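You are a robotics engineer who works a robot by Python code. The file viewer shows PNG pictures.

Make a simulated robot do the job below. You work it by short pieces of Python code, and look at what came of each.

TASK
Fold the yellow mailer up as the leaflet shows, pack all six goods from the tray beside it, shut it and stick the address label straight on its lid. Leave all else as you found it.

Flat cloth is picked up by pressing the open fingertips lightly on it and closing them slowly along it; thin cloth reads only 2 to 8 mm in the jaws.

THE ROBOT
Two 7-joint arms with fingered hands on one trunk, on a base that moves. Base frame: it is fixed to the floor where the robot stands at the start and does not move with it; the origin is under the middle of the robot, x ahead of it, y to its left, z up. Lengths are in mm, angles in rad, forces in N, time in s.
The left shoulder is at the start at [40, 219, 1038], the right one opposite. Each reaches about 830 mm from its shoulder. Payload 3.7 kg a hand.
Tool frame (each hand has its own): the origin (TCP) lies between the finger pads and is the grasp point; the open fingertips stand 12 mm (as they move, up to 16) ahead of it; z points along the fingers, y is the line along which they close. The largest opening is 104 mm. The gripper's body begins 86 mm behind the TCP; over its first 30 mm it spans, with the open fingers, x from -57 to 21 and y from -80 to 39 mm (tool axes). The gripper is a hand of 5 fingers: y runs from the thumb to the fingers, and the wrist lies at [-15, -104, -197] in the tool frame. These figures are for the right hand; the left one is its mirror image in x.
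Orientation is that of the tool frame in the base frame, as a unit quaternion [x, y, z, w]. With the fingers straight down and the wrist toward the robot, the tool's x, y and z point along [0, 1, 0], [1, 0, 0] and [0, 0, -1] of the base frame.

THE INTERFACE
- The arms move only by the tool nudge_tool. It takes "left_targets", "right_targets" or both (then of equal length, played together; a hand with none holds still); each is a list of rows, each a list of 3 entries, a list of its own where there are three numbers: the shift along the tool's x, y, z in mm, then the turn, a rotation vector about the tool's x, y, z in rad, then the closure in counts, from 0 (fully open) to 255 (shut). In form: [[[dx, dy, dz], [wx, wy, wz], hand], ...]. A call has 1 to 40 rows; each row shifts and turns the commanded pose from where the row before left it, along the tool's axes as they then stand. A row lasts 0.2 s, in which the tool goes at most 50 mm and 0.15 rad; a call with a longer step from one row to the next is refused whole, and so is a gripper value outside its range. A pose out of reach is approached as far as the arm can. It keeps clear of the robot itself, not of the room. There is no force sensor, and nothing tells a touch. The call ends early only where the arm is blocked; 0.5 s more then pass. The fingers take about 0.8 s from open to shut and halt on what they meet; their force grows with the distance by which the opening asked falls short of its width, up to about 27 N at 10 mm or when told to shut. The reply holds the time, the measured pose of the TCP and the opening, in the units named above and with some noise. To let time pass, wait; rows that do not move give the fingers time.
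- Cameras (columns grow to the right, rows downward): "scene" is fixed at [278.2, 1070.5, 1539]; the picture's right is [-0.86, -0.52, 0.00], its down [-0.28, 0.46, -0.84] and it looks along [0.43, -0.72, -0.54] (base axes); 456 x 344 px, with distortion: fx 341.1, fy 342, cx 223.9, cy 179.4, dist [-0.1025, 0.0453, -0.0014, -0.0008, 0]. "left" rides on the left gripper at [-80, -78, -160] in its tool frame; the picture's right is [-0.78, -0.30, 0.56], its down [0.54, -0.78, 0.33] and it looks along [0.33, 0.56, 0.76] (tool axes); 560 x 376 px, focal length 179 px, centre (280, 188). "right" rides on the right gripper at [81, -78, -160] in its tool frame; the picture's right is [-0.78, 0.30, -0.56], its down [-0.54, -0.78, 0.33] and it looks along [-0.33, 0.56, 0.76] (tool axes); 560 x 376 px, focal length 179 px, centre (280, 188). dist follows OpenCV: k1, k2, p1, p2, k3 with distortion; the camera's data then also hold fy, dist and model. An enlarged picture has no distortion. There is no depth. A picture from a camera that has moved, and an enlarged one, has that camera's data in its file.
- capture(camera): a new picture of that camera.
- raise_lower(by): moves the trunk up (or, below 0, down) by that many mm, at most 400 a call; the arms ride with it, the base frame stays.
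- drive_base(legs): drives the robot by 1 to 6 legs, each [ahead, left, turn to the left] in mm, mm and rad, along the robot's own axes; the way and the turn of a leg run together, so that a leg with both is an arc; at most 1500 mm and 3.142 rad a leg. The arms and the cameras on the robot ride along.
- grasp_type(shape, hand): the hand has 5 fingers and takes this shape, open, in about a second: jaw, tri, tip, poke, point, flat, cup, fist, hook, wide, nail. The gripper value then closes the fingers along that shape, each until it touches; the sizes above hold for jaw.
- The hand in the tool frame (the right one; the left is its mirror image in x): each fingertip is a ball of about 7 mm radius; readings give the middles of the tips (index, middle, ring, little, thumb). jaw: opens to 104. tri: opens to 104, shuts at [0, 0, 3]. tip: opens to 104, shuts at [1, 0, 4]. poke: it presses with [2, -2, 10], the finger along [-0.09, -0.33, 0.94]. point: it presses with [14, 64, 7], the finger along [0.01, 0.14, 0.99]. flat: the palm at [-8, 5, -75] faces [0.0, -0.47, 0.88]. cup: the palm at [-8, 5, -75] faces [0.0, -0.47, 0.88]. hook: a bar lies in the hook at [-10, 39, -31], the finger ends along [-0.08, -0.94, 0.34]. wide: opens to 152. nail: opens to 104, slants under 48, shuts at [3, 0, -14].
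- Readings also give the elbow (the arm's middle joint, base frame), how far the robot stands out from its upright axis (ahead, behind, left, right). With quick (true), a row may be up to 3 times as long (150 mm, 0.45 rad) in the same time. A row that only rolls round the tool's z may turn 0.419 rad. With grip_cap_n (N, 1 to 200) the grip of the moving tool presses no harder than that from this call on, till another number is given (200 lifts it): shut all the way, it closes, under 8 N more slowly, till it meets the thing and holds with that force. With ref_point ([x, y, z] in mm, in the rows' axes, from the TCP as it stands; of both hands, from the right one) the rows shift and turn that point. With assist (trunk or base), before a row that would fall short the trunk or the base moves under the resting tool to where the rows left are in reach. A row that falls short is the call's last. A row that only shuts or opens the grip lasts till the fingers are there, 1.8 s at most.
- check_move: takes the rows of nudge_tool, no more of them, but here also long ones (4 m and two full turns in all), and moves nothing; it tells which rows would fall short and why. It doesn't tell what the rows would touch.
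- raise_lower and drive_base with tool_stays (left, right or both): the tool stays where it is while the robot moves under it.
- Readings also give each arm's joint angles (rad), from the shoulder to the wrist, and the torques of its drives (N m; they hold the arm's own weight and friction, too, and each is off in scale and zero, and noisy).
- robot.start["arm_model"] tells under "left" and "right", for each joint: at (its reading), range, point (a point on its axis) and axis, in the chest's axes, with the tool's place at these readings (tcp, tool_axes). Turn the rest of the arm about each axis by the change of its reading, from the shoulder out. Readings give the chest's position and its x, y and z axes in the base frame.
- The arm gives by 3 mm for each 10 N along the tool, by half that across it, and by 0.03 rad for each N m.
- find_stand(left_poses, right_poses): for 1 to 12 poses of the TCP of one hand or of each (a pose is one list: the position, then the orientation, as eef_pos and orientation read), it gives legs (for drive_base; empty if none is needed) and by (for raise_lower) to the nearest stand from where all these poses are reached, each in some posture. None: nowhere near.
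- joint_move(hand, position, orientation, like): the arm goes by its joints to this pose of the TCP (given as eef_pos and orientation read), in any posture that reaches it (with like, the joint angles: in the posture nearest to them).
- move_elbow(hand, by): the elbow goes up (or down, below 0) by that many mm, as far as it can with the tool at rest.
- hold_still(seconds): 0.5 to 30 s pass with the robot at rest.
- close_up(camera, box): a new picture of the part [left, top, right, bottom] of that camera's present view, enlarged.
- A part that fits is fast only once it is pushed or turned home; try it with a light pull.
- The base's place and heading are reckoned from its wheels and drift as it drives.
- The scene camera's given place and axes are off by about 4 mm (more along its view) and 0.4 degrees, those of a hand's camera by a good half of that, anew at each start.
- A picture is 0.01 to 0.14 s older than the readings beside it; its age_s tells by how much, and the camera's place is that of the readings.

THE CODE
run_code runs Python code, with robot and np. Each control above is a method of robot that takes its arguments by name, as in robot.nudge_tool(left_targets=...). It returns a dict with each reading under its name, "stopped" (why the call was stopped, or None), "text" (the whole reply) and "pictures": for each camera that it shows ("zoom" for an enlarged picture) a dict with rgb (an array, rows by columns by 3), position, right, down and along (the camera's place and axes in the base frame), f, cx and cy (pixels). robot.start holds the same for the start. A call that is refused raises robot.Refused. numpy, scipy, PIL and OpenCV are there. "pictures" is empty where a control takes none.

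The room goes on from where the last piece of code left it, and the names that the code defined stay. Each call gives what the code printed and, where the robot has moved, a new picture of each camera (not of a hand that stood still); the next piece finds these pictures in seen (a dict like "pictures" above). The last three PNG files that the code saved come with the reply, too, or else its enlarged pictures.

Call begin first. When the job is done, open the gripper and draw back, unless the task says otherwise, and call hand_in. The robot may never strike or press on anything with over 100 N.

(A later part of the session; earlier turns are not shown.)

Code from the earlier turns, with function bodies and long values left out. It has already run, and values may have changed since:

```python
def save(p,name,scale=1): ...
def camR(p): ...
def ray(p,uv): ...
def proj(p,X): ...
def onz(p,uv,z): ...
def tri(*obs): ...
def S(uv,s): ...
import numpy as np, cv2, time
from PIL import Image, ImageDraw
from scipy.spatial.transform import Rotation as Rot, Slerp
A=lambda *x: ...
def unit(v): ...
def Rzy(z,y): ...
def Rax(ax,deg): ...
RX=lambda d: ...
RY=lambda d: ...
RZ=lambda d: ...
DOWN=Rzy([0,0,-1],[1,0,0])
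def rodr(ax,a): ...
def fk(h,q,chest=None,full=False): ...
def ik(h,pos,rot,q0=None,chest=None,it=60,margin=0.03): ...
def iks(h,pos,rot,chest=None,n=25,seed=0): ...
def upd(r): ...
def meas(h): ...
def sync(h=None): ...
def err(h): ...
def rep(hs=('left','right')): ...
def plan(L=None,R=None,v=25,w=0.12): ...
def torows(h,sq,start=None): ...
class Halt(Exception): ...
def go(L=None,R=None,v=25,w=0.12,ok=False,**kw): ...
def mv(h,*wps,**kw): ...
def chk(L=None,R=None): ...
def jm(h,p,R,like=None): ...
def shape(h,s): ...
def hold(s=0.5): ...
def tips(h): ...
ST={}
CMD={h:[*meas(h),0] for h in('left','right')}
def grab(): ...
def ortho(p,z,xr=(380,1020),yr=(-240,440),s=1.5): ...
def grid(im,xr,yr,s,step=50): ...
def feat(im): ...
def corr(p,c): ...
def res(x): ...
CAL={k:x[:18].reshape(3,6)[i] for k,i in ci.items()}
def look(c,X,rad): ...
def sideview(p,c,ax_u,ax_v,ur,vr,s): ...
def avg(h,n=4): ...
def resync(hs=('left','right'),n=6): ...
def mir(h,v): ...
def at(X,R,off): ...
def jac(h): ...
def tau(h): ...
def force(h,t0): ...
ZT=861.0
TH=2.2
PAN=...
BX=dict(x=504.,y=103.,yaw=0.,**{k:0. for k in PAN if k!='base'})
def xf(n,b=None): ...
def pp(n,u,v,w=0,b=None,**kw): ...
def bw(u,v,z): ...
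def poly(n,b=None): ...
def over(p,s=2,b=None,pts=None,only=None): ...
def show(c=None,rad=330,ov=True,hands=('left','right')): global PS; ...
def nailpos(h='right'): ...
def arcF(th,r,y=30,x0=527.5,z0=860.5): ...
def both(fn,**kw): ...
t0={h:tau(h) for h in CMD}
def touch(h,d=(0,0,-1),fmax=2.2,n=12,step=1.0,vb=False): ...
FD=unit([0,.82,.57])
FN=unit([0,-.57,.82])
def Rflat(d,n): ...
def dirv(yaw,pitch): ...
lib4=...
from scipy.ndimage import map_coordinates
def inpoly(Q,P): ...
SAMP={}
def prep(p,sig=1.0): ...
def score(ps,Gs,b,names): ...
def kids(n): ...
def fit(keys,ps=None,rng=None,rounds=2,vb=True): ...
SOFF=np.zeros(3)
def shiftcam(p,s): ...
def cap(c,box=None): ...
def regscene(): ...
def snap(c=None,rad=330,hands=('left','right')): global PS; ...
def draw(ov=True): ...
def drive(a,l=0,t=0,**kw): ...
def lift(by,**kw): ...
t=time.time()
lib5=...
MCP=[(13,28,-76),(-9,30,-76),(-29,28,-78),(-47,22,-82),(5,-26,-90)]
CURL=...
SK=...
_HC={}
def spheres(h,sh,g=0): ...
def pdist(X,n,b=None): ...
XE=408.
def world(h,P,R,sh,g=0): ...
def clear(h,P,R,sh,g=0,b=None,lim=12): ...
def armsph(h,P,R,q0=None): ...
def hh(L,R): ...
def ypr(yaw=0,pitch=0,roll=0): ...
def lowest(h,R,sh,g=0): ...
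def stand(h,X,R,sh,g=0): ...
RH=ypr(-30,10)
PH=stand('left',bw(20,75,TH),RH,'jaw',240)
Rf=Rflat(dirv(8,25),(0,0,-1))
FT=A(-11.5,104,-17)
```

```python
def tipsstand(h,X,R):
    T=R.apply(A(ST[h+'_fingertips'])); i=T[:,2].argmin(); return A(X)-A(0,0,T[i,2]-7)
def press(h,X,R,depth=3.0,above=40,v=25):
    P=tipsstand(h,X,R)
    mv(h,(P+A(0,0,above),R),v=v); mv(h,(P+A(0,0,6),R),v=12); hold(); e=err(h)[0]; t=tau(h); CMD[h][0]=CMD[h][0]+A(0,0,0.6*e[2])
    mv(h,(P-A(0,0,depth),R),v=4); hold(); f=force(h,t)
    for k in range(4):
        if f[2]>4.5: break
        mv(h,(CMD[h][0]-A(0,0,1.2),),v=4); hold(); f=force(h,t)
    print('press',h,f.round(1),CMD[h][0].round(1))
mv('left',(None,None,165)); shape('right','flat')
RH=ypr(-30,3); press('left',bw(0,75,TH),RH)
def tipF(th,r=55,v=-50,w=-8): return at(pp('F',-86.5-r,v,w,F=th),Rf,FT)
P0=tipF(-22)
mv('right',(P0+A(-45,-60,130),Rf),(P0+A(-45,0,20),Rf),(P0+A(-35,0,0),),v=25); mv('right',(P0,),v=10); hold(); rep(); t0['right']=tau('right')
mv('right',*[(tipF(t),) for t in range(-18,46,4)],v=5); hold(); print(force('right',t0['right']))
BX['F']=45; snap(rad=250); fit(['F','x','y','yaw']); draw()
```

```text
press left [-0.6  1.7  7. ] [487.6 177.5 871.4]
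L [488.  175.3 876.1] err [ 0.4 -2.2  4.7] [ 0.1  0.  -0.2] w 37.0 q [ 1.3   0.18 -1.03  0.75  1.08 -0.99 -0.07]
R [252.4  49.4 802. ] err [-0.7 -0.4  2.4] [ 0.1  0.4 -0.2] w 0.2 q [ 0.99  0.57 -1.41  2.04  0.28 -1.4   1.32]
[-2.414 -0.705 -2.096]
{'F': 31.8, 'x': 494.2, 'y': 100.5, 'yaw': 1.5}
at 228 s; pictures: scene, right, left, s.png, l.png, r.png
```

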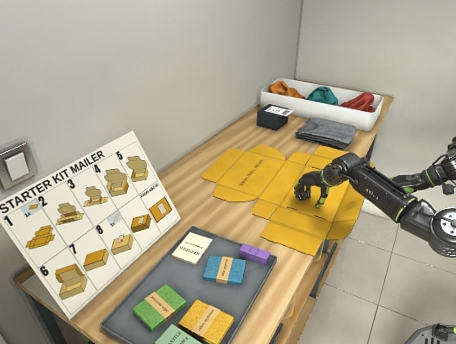

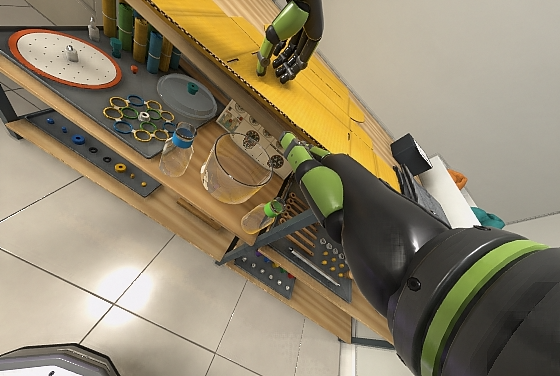

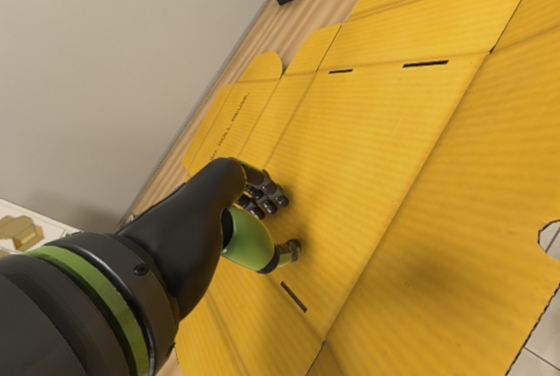

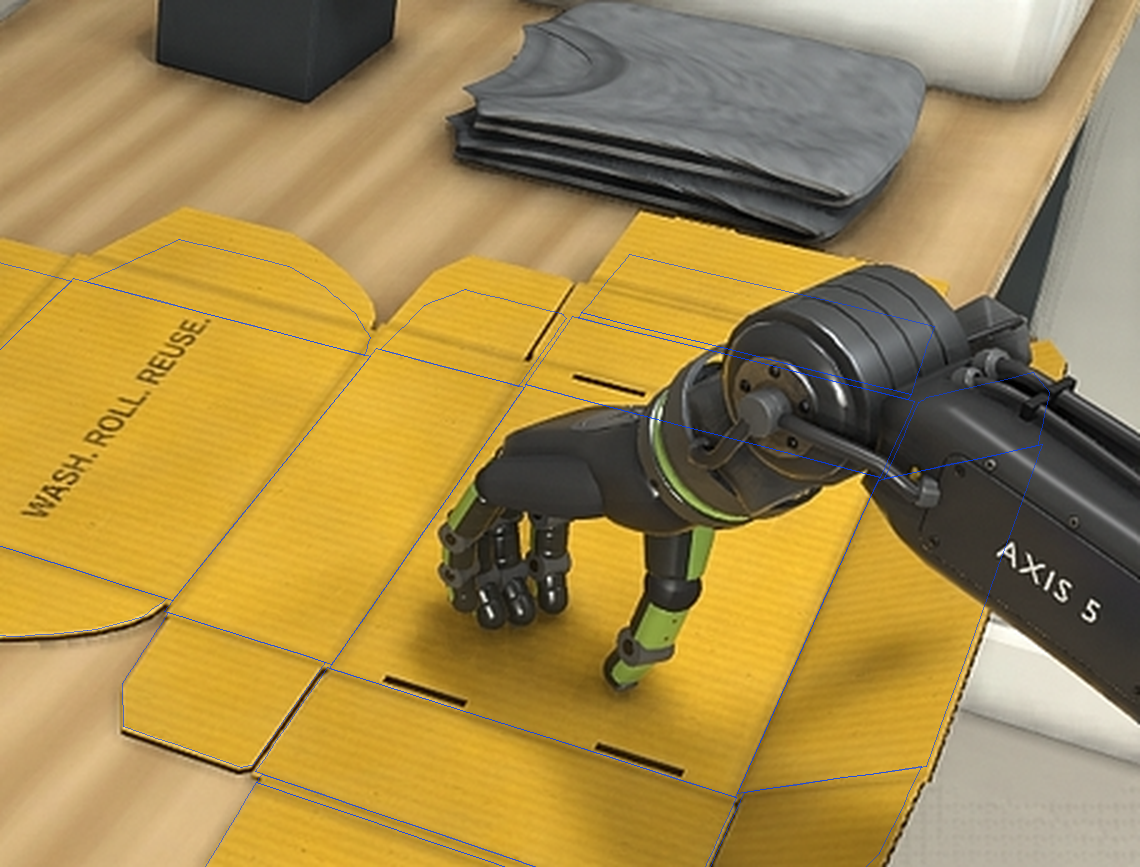

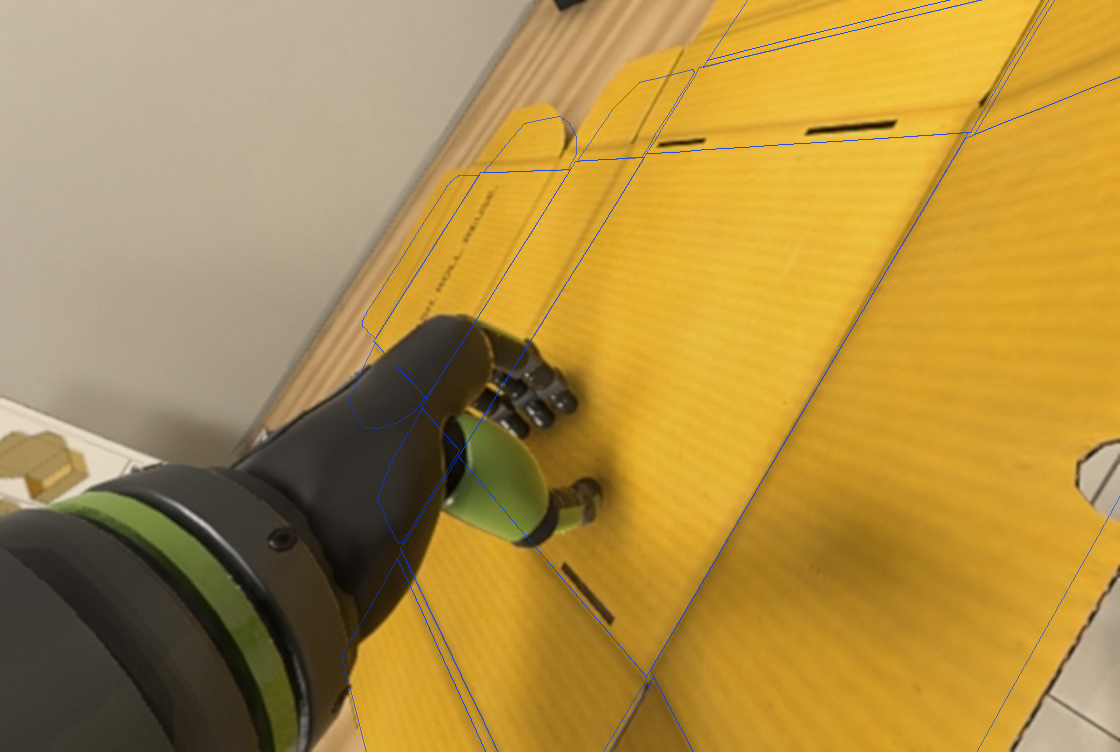

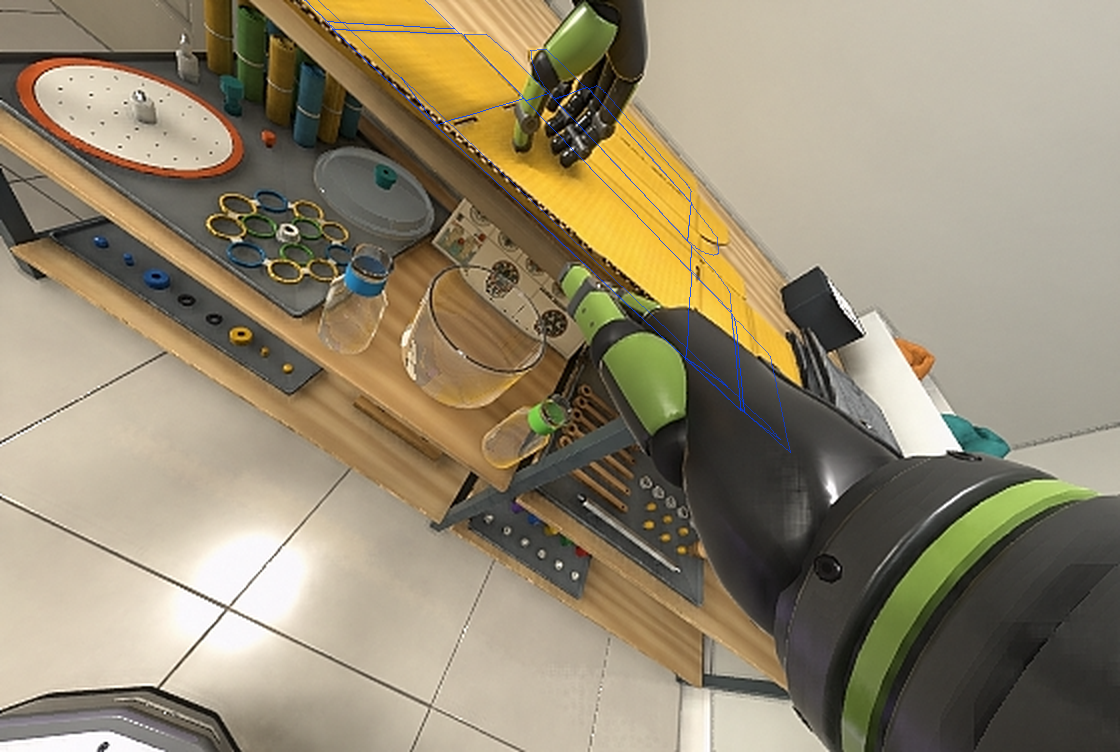

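```python
print(force('left',t0['left']),err('left'))
BX.update(x=488,y=102.5,yaw=0.1)
mv('right',*[(tipF(t),) for t in range(40,-23,-4)],v=8); mv('right',(P0+A(-40,0,0),),(P0+A(-50,-40,90),),v=15); hold()
BX['F']=10; snap(rad=250); fit(['x','y','yaw','F']); draw()
```

```text
[-0.971  1.994  9.704] (array([ 1.581, -3.1  ,  8.717]), array([-0.197,  0.031, -0.046]))
{'x': 492.8, 'y': 108.5, 'yaw': 0.6, 'F': 12.5}
at 236 s; pictures: scene, right, left, s.png, l.png, r.png
```

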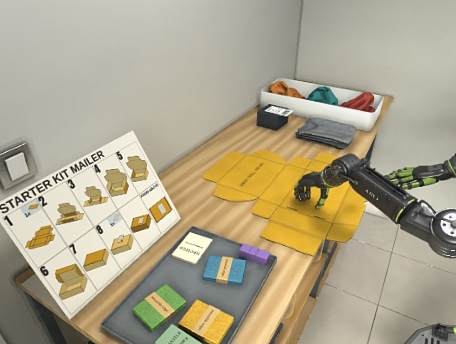

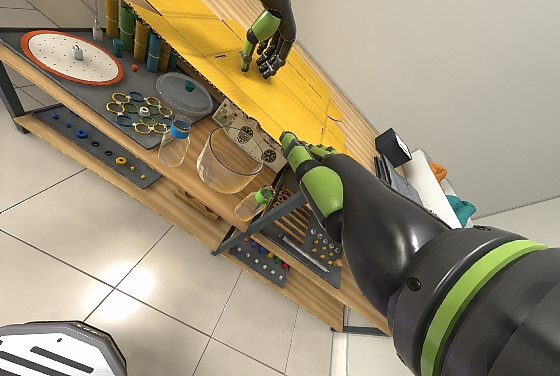

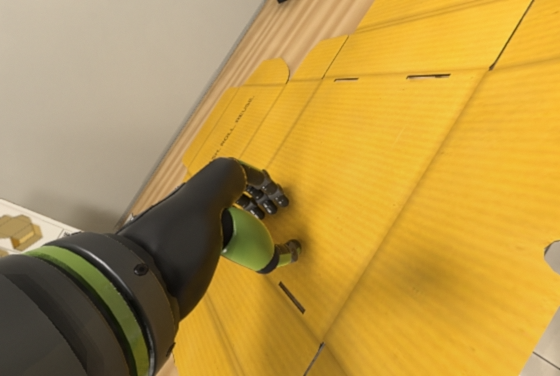

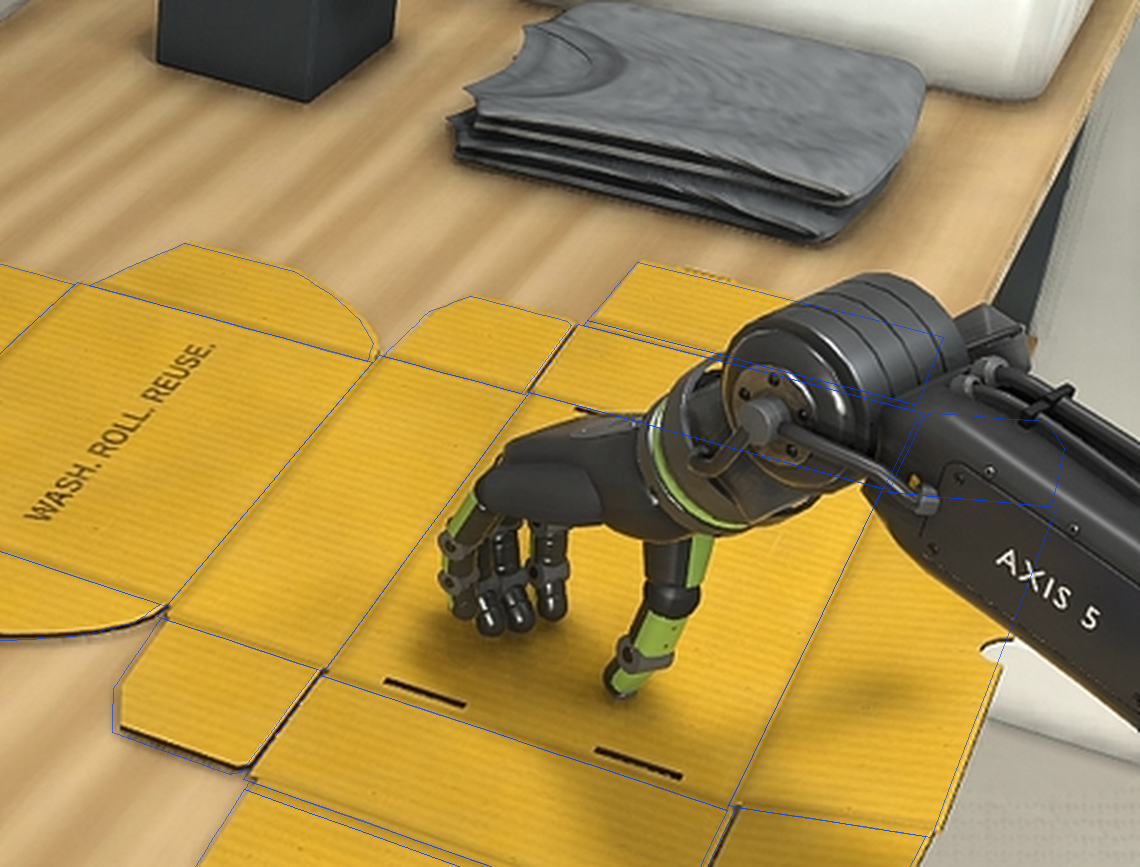

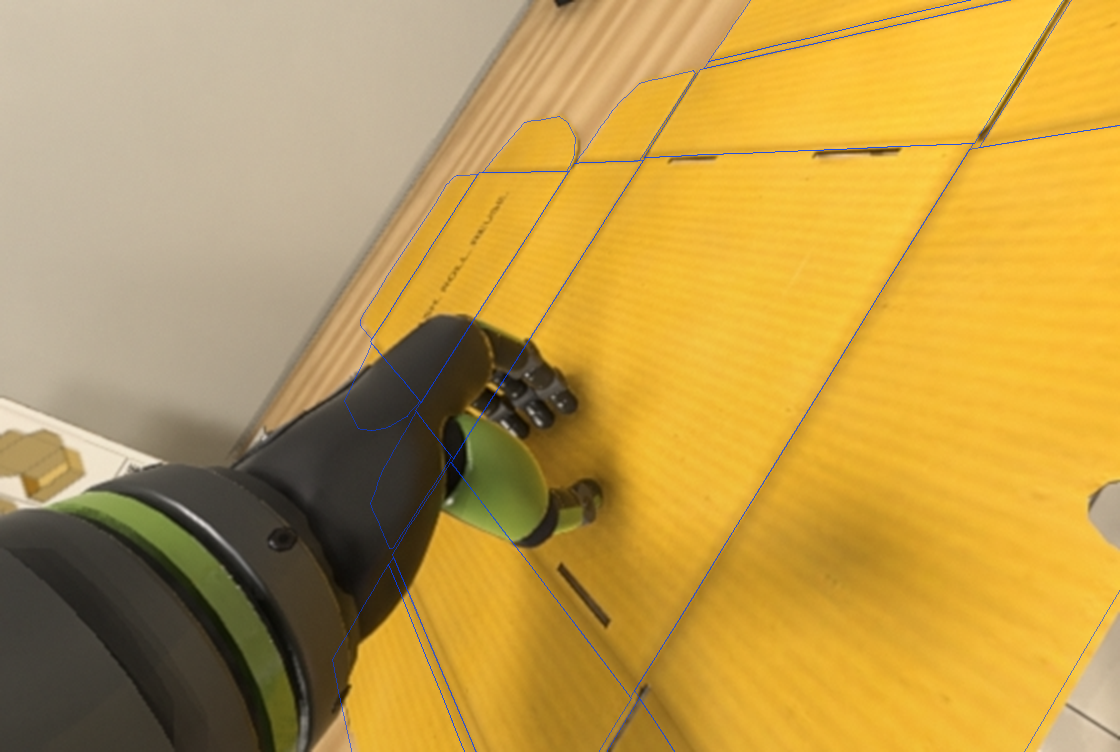

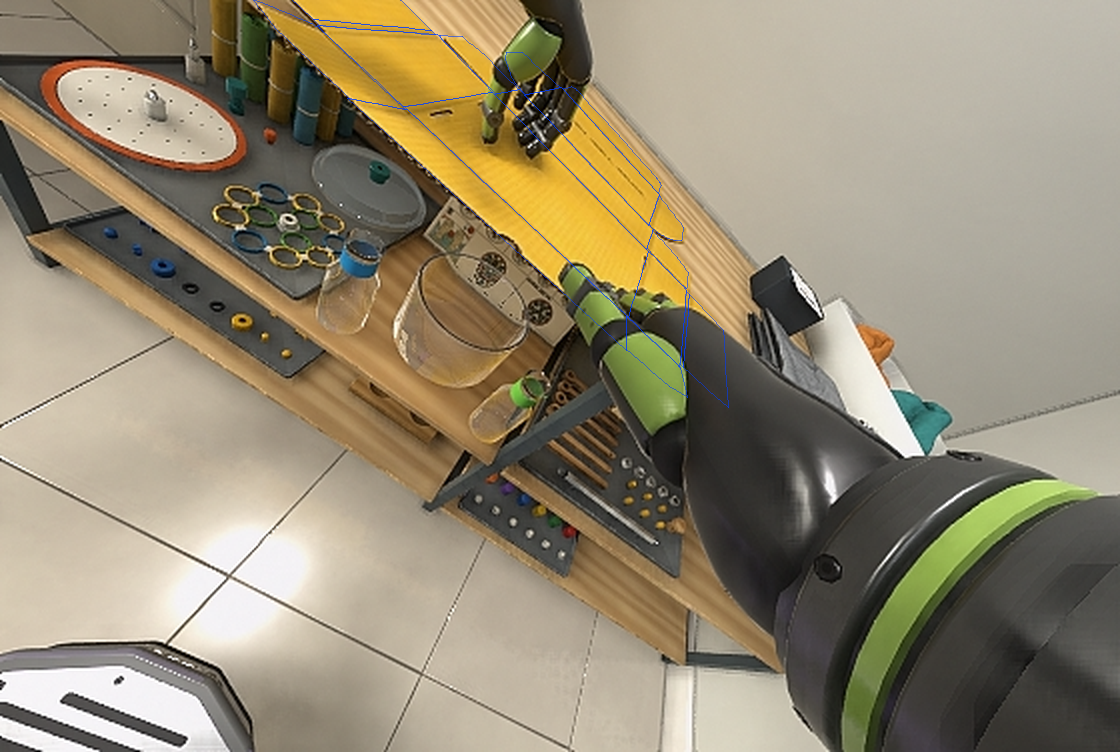

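```python
BX.update(x=491.5,y=105,yaw=0.4)
def press(h,X,R,F=10,above=40,v=25):
    P=tipsstand(h,X,R)
    mv(h,(P+A(0,0,above),R),v=v); mv(h,(P+A(0,0,6),R),v=12); hold(); e=err(h)[0]; t0[h]=tau(h); CMD[h][0]=CMD[h][0]+A(0,0,0.6*e[2])
    mv(h,(P-A(0,0,F*0.4),R),v=4); hold(); f=force(h,t0[h])
    for k in range(4):
        if f[2]>F*0.85: break
        mv(h,(CMD[h][0]-A(0,0,min(3,(F-f[2])*0.5)),),v=4); hold(); f=force(h,t0[h])
    print('press',h,f.round(1),CMD[h][0].round(1))
RH=ypr(-40,3); PH=stand('left',bw(-5,25,TH),RH,'jaw',165); print(ik('left',PH,RH))
for th in (0,60,90,115,130):
    b=dict(BX,F=th); P=tipF(th,v=-30)
    print(th,clear('left',PH,RH,'jaw',165,b),hh((PH,RH,'jaw',165),(P,Rf,'flat',0)))
mv('left',(CMD['left'][0]+A(0,0,25),),v=10); press('left',bw(-5,30,TH),RH,F=14,above=20)
P0=tipF(-10,v=-30)
mv('right',(P0+A(-40,0,5),),v=20); mv('right',(P0,),v=10); hold(); t0['right']=tau('right')
for a,b in ((-10,50),(50,90),(90,115)):
    mv('right',*[(tipF(t,v=-30),) for t in np.linspace(a,b,int((b-a)/4))],v=5); hold(); print(b,force('right',t0['right']),force('left',t0['left']),err('left')[0])
BX['F']=112; snap(rad=250); fit(['F']); draw()
```

```text
(array([ 1.475, -0.204, -0.968,  0.065,  1.348, -0.873, -0.653]), 0.03164693235040714)
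0 {'base': (0.0, 'thumb3'), 'table': (2.2, 'thumb3')} (84, 'arm', 'cam')
60 {'base': (0.0, 'thumb3'), 'table': (2.2, 'thumb3')} (42, 'arm', 'cam')
90 {'base': (0.0, 'thumb3'), 'table': (2.2, 'thumb3')} (31, 'arm', 'cam')
115 {'base': (0.0, 'thumb3'), 'table': (2.2, 'thumb3')} (26, 'arm', 'cam')
130 {'base': (0.0, 'thumb3'), 'F': (11.9, 'thumb1'), 'table': (2.2, 'thumb3')} (28, 'arm', 'cam')
press left [-1.4  2.  11.9] [486.3 135.  868. ]
50 [-6.245 -3.538 -3.4  ] [-1.117  1.658 12.93 ] [-0.491 -1.764  7.745]
90 [-6.26  -1.367 -3.235] [ 2.873  0.39  11.527] [ 1.709 -3.264  8.545]
115 [-5.977 -2.134 -2.025] [ 3.544 -0.661 11.226] [ 1.609 -3.464  8.445]
{'F': 112.6}
at 254 s; pictures: scene, right, left, s.png, l.png, r.png
```

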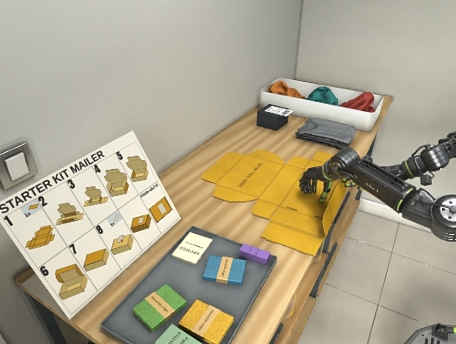

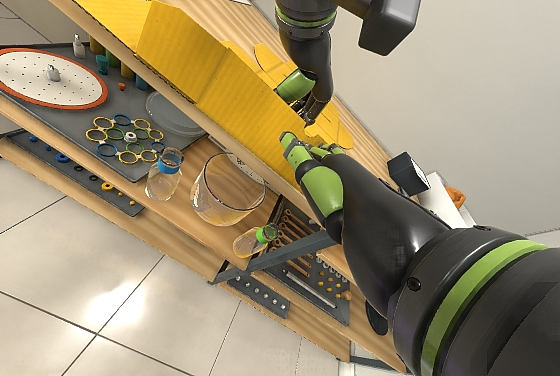

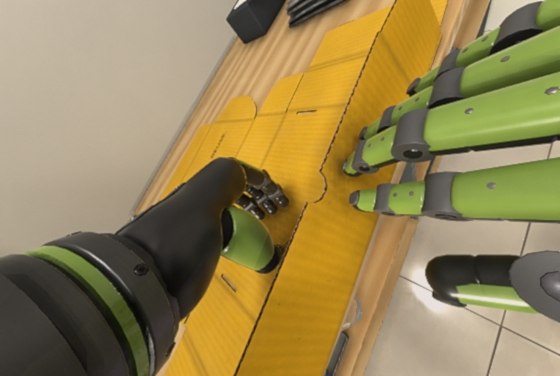

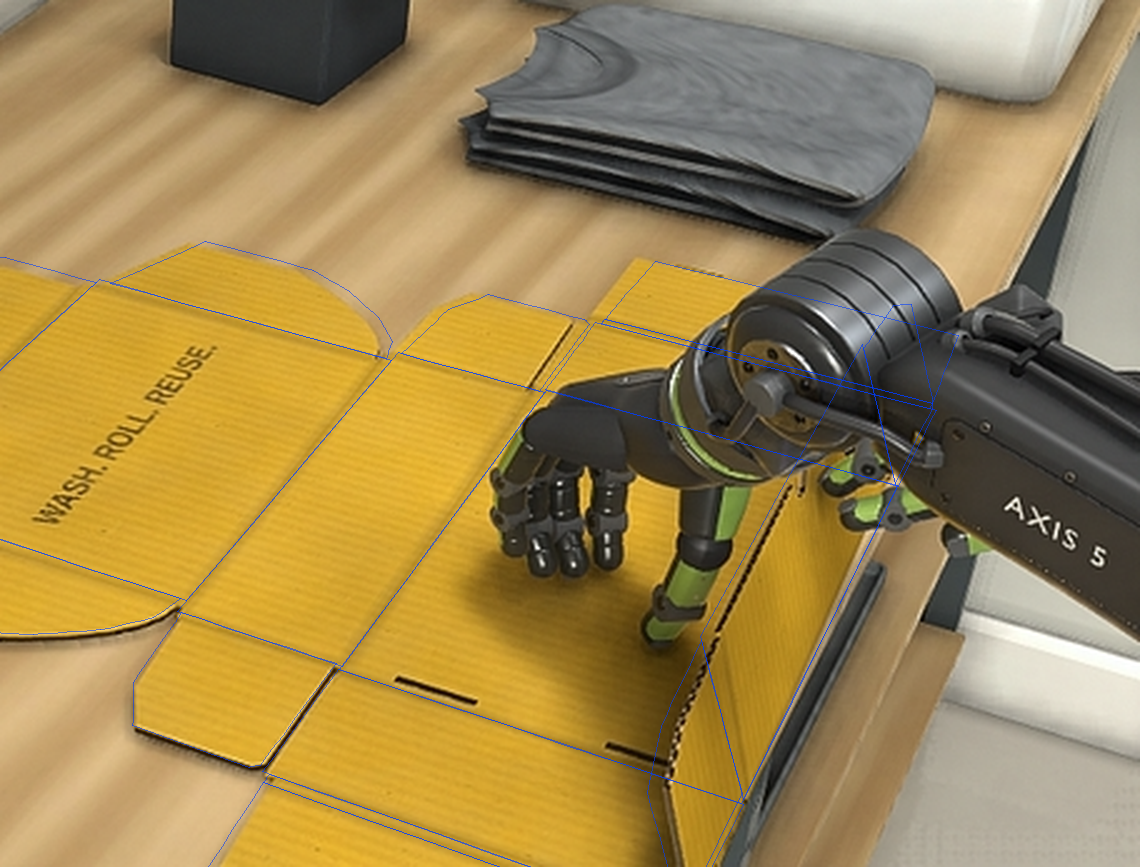

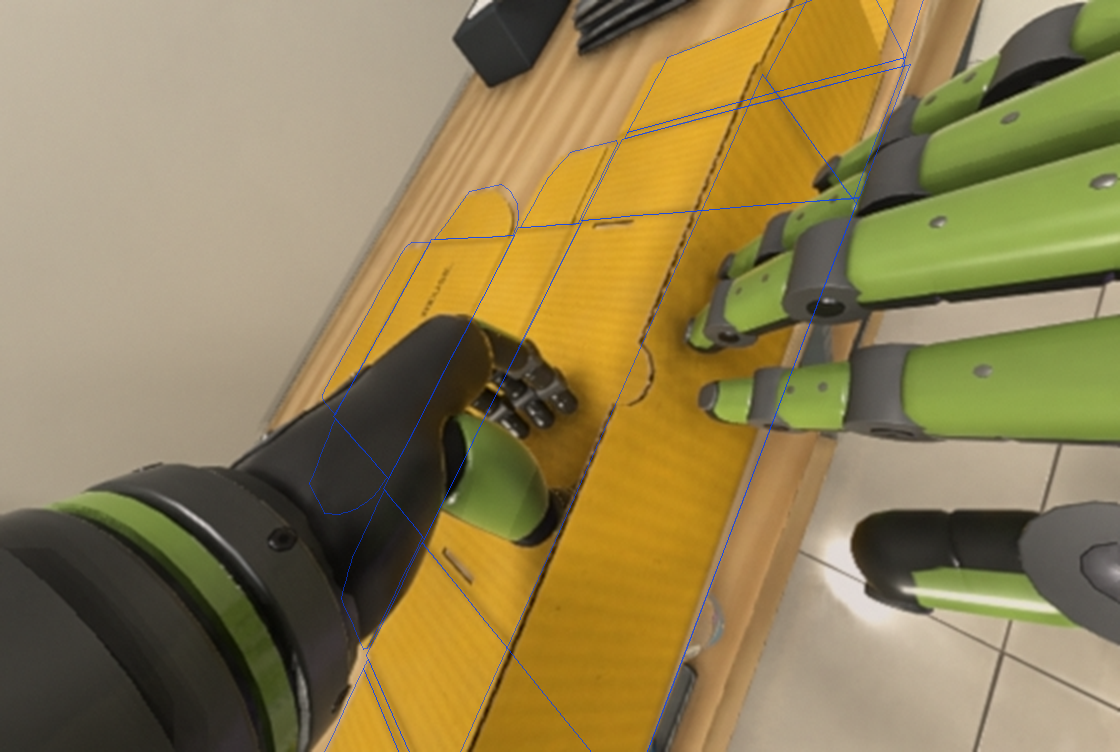

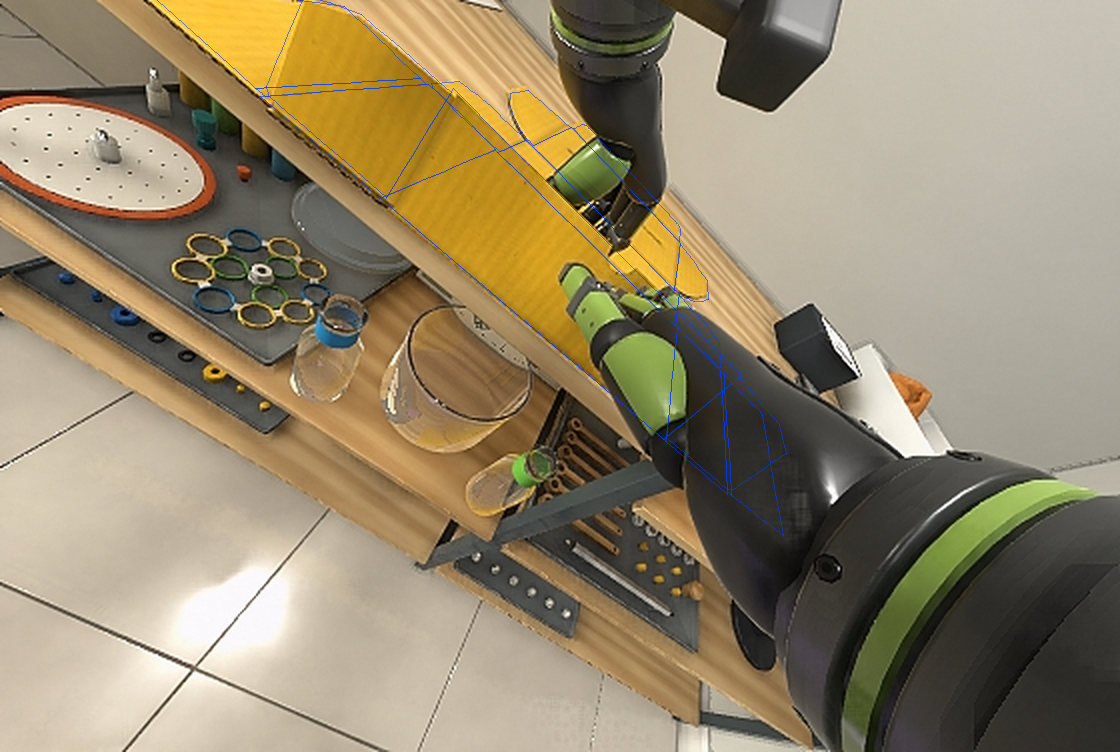

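```python
mv('right',*[(tipF(t,v=-30),) for t in np.linspace(110,60,10)],v=6); mv('right',(CMD['right'][0]+A(-25,0,0),),v=10); hold()
BX['F']=85; snap(rad=250); fit(['x','y','yaw','F'],rng={'F':25}); 
hold(20); snap(rad=250); fit(['F']); draw()
```

```text
{'x': 491.2, 'y': 106.0, 'yaw': 2.2, 'F': 74.7}
{'F': 75.0}
at 278 s; pictures: scene, right, s.png, l.png, r.png
```

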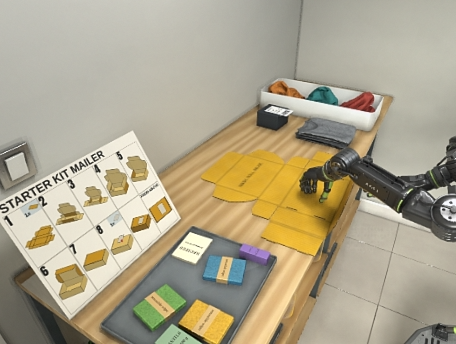

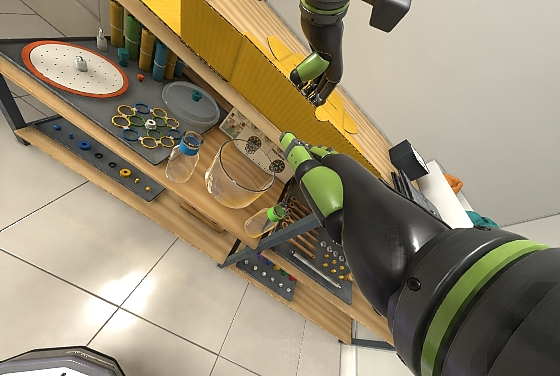

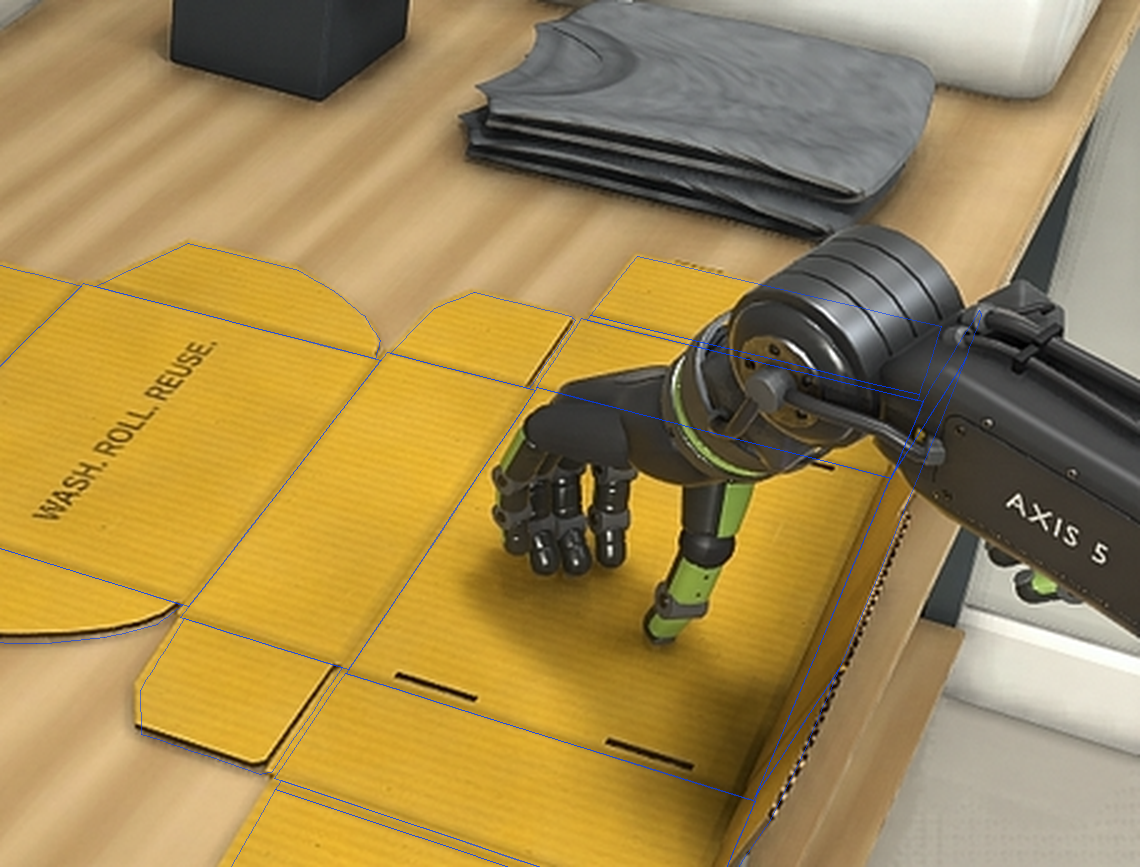

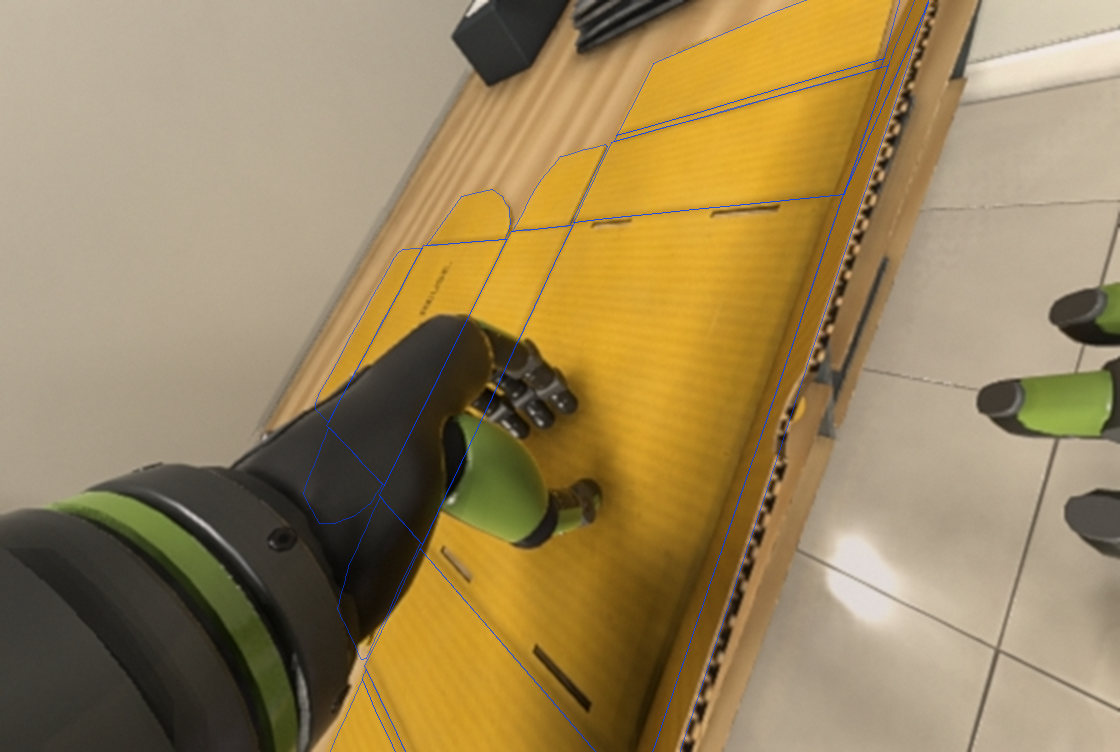

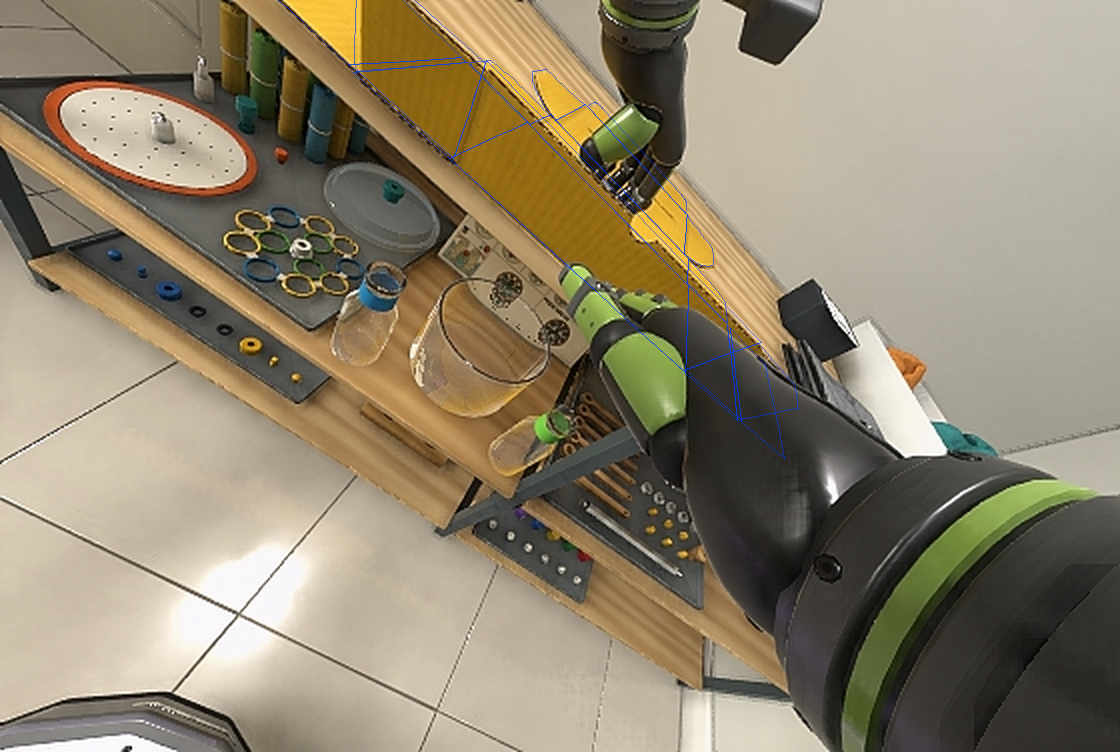

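```python
go(L=[(CMD['left'][0]+A(0,0,30),),(A(450,260,1010),ypr(-10,5))],R=[(CMD['right'][0]+A(-10,0,20),),(A(260,-80,1000),ypr(0,10))],v=20)
drive(110)
snap(rad=280); fit(['x','y','yaw','F'],[PS['left'],PS['right']]); regscene(); fit(['F']); draw()
RH=ypr(-40,3); PH=tipsstand('left',bw(30,35,TH),RH); print(ik('left',PH,RH))
Rf=Rflat(dirv(15,30),(0,0,-1))
for th in (70,115,135):
    b=dict(BX,F=th); P=tipF(th,v=-35,r=58)
    print(th,clear('left',PH,RH,'jaw',165,b,25),hh((PH,RH,'jaw',165),(P,Rf,'flat',0)),ik('right',P,Rf))
```

```text
drive None [-112.8, 102.4, -0.001]
{'x': 492.0, 'y': 99.5, 'yaw': 2.1, 'F': 62.4}
scene off [-3.    1.25  0.06]
{'F': 74.1}
(array([ 1.187,  0.322, -1.072,  1.23 ,  1.02 , -1.08 ,  0.117]), 0.0002083046844629179)
70 {'base': (0.5, 'thumb3'), 'B': (15.7, 'ring3'), 'table': (2.7, 'thumb3')} (94, 'cam', 'index1') (array([ 1.088,  0.616, -1.279,  2.38 ,  0.572, -1.668,  1.265]), 0.00015060278357595735)
115 {'base': (0.5, 'thumb3'), 'B': (15.7, 'ring3'), 'table': (2.7, 'thumb3')} (69, 'cam', 'palm') (array([ 1.117,  0.606, -1.244,  2.231,  0.618, -1.573,  1.17 ]), 3.383217772033819e-05)
135 {'base': (0.5, 'thumb3'), 'F': (23.1, 'thumb1'), 'B': (15.7, 'ring3'), 'table': (2.7, 'thumb3')} (68, 'cam', 'palm') (array([ 1.108,  0.6  , -1.248,  2.161,  0.605, -1.517,  1.134]), 3.5344334834855865e-05)
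at 283 s; pictures: scene, right, left, s.png, l.png, r.png
```

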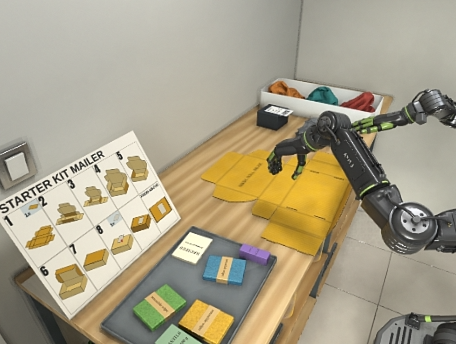

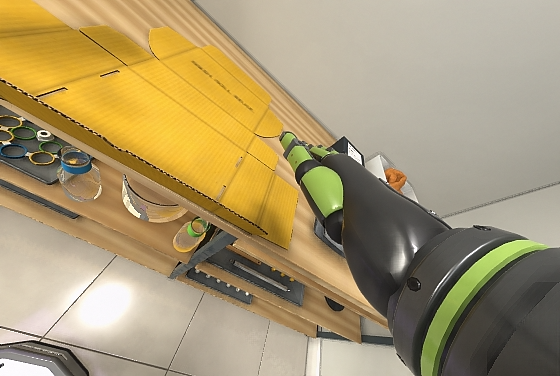

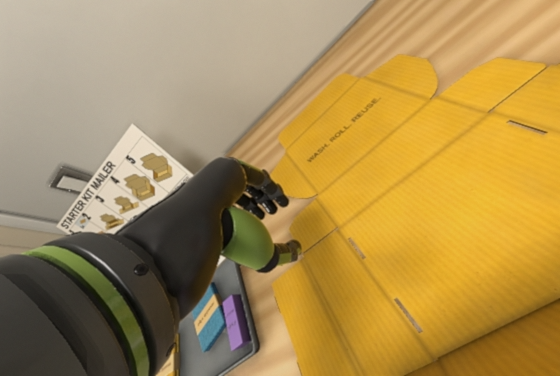

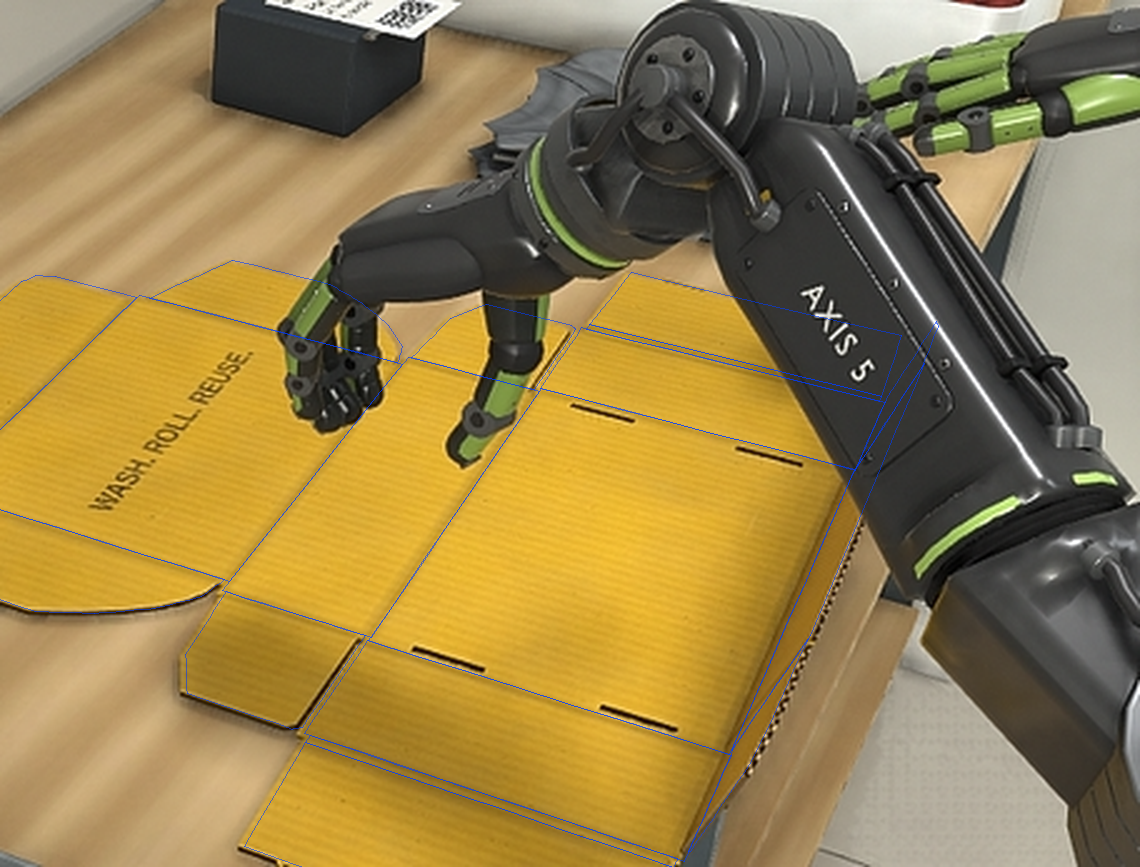

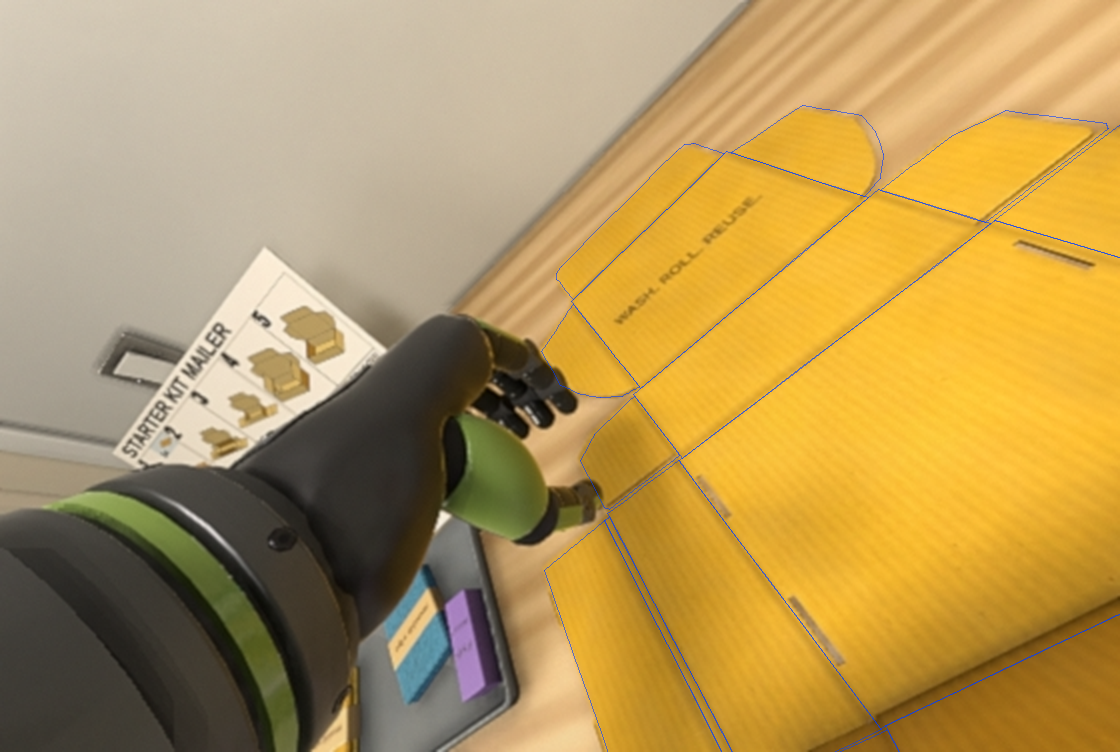

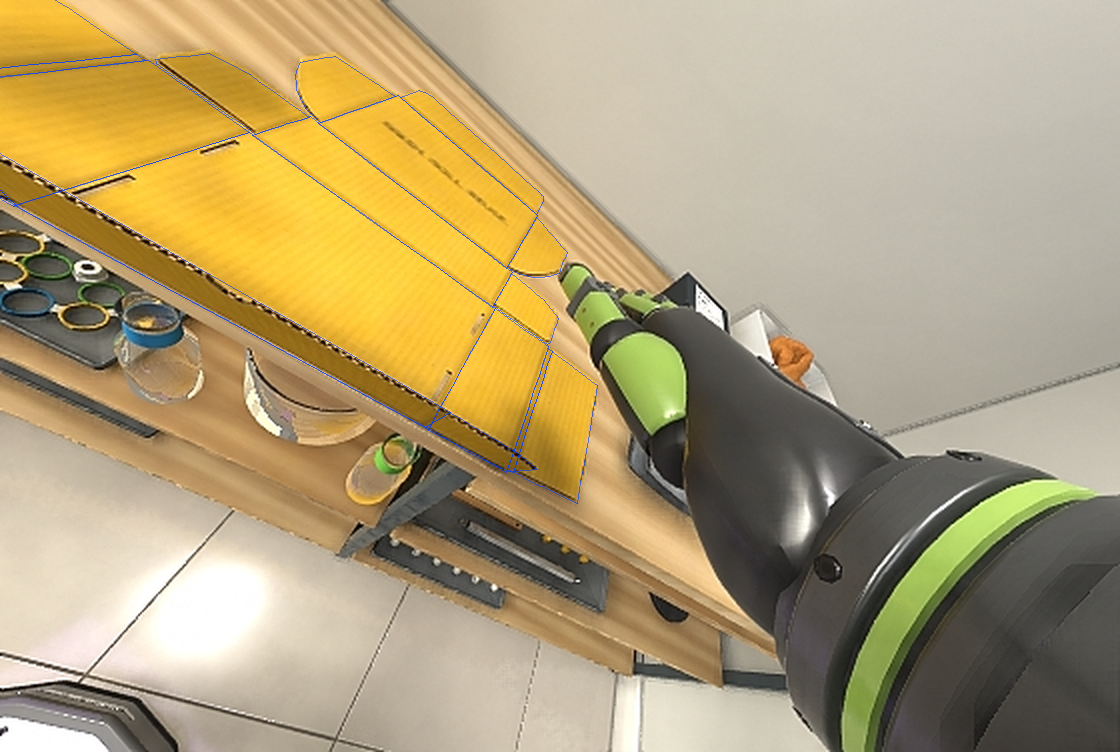

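```python
BX.update(x=493,y=101.5,yaw=2.1)
mv('left',(None,None,115)); hold()
RH=ypr(-40,0); press('left',bw(32,25,TH),RH,F=15,above=100)
print(clear('left',*meas('left'),'jaw',115,dict(BX,F=135),25))
P0=tipF(62,v=-30,r=58)
mv('right',(P0+A(-30,0,60),Rf),(P0+A(-15,0,0),),(P0,),v=20); hold(); t0['right']=tau('right')
mv('right',*[(tipF(t,v=-30,r=58),) for t in np.linspace(62,134,18)],v=5); hold(); print(force('right',t0['right']),force('left',t0['left']))
BX['F']=128; snap(rad=280); fit(['x','y','yaw','F'])
mv('right',*[(tipF(t,v=-30,r=58),) for t in np.linspace(130,70,10)],v=6); mv('right',(CMD['right'][0]+A(-15,0,0),),v=10); hold()
BX['F']=88; snap(rad=280); fit(['F']); draw()
```

```text
press left [-0.1  0.2 13.2] [524.1 127.7 865.1]
{'base': (-0.2, 'middle3'), 'F': (24.8, 'thumb1'), 'B': (6.6, 'ring3'), 'table': (2.0, 'middle3')}
[-4.755  0.553 -1.724] [ 0.512 -0.173 13.057]
{'x': 495.5, 'y': 106.2, 'yaw': 2.2, 'F': 130.0}
{'F': 90.6}
at 306 s; pictures: scene, right, left, s.png, l.png, r.png
```

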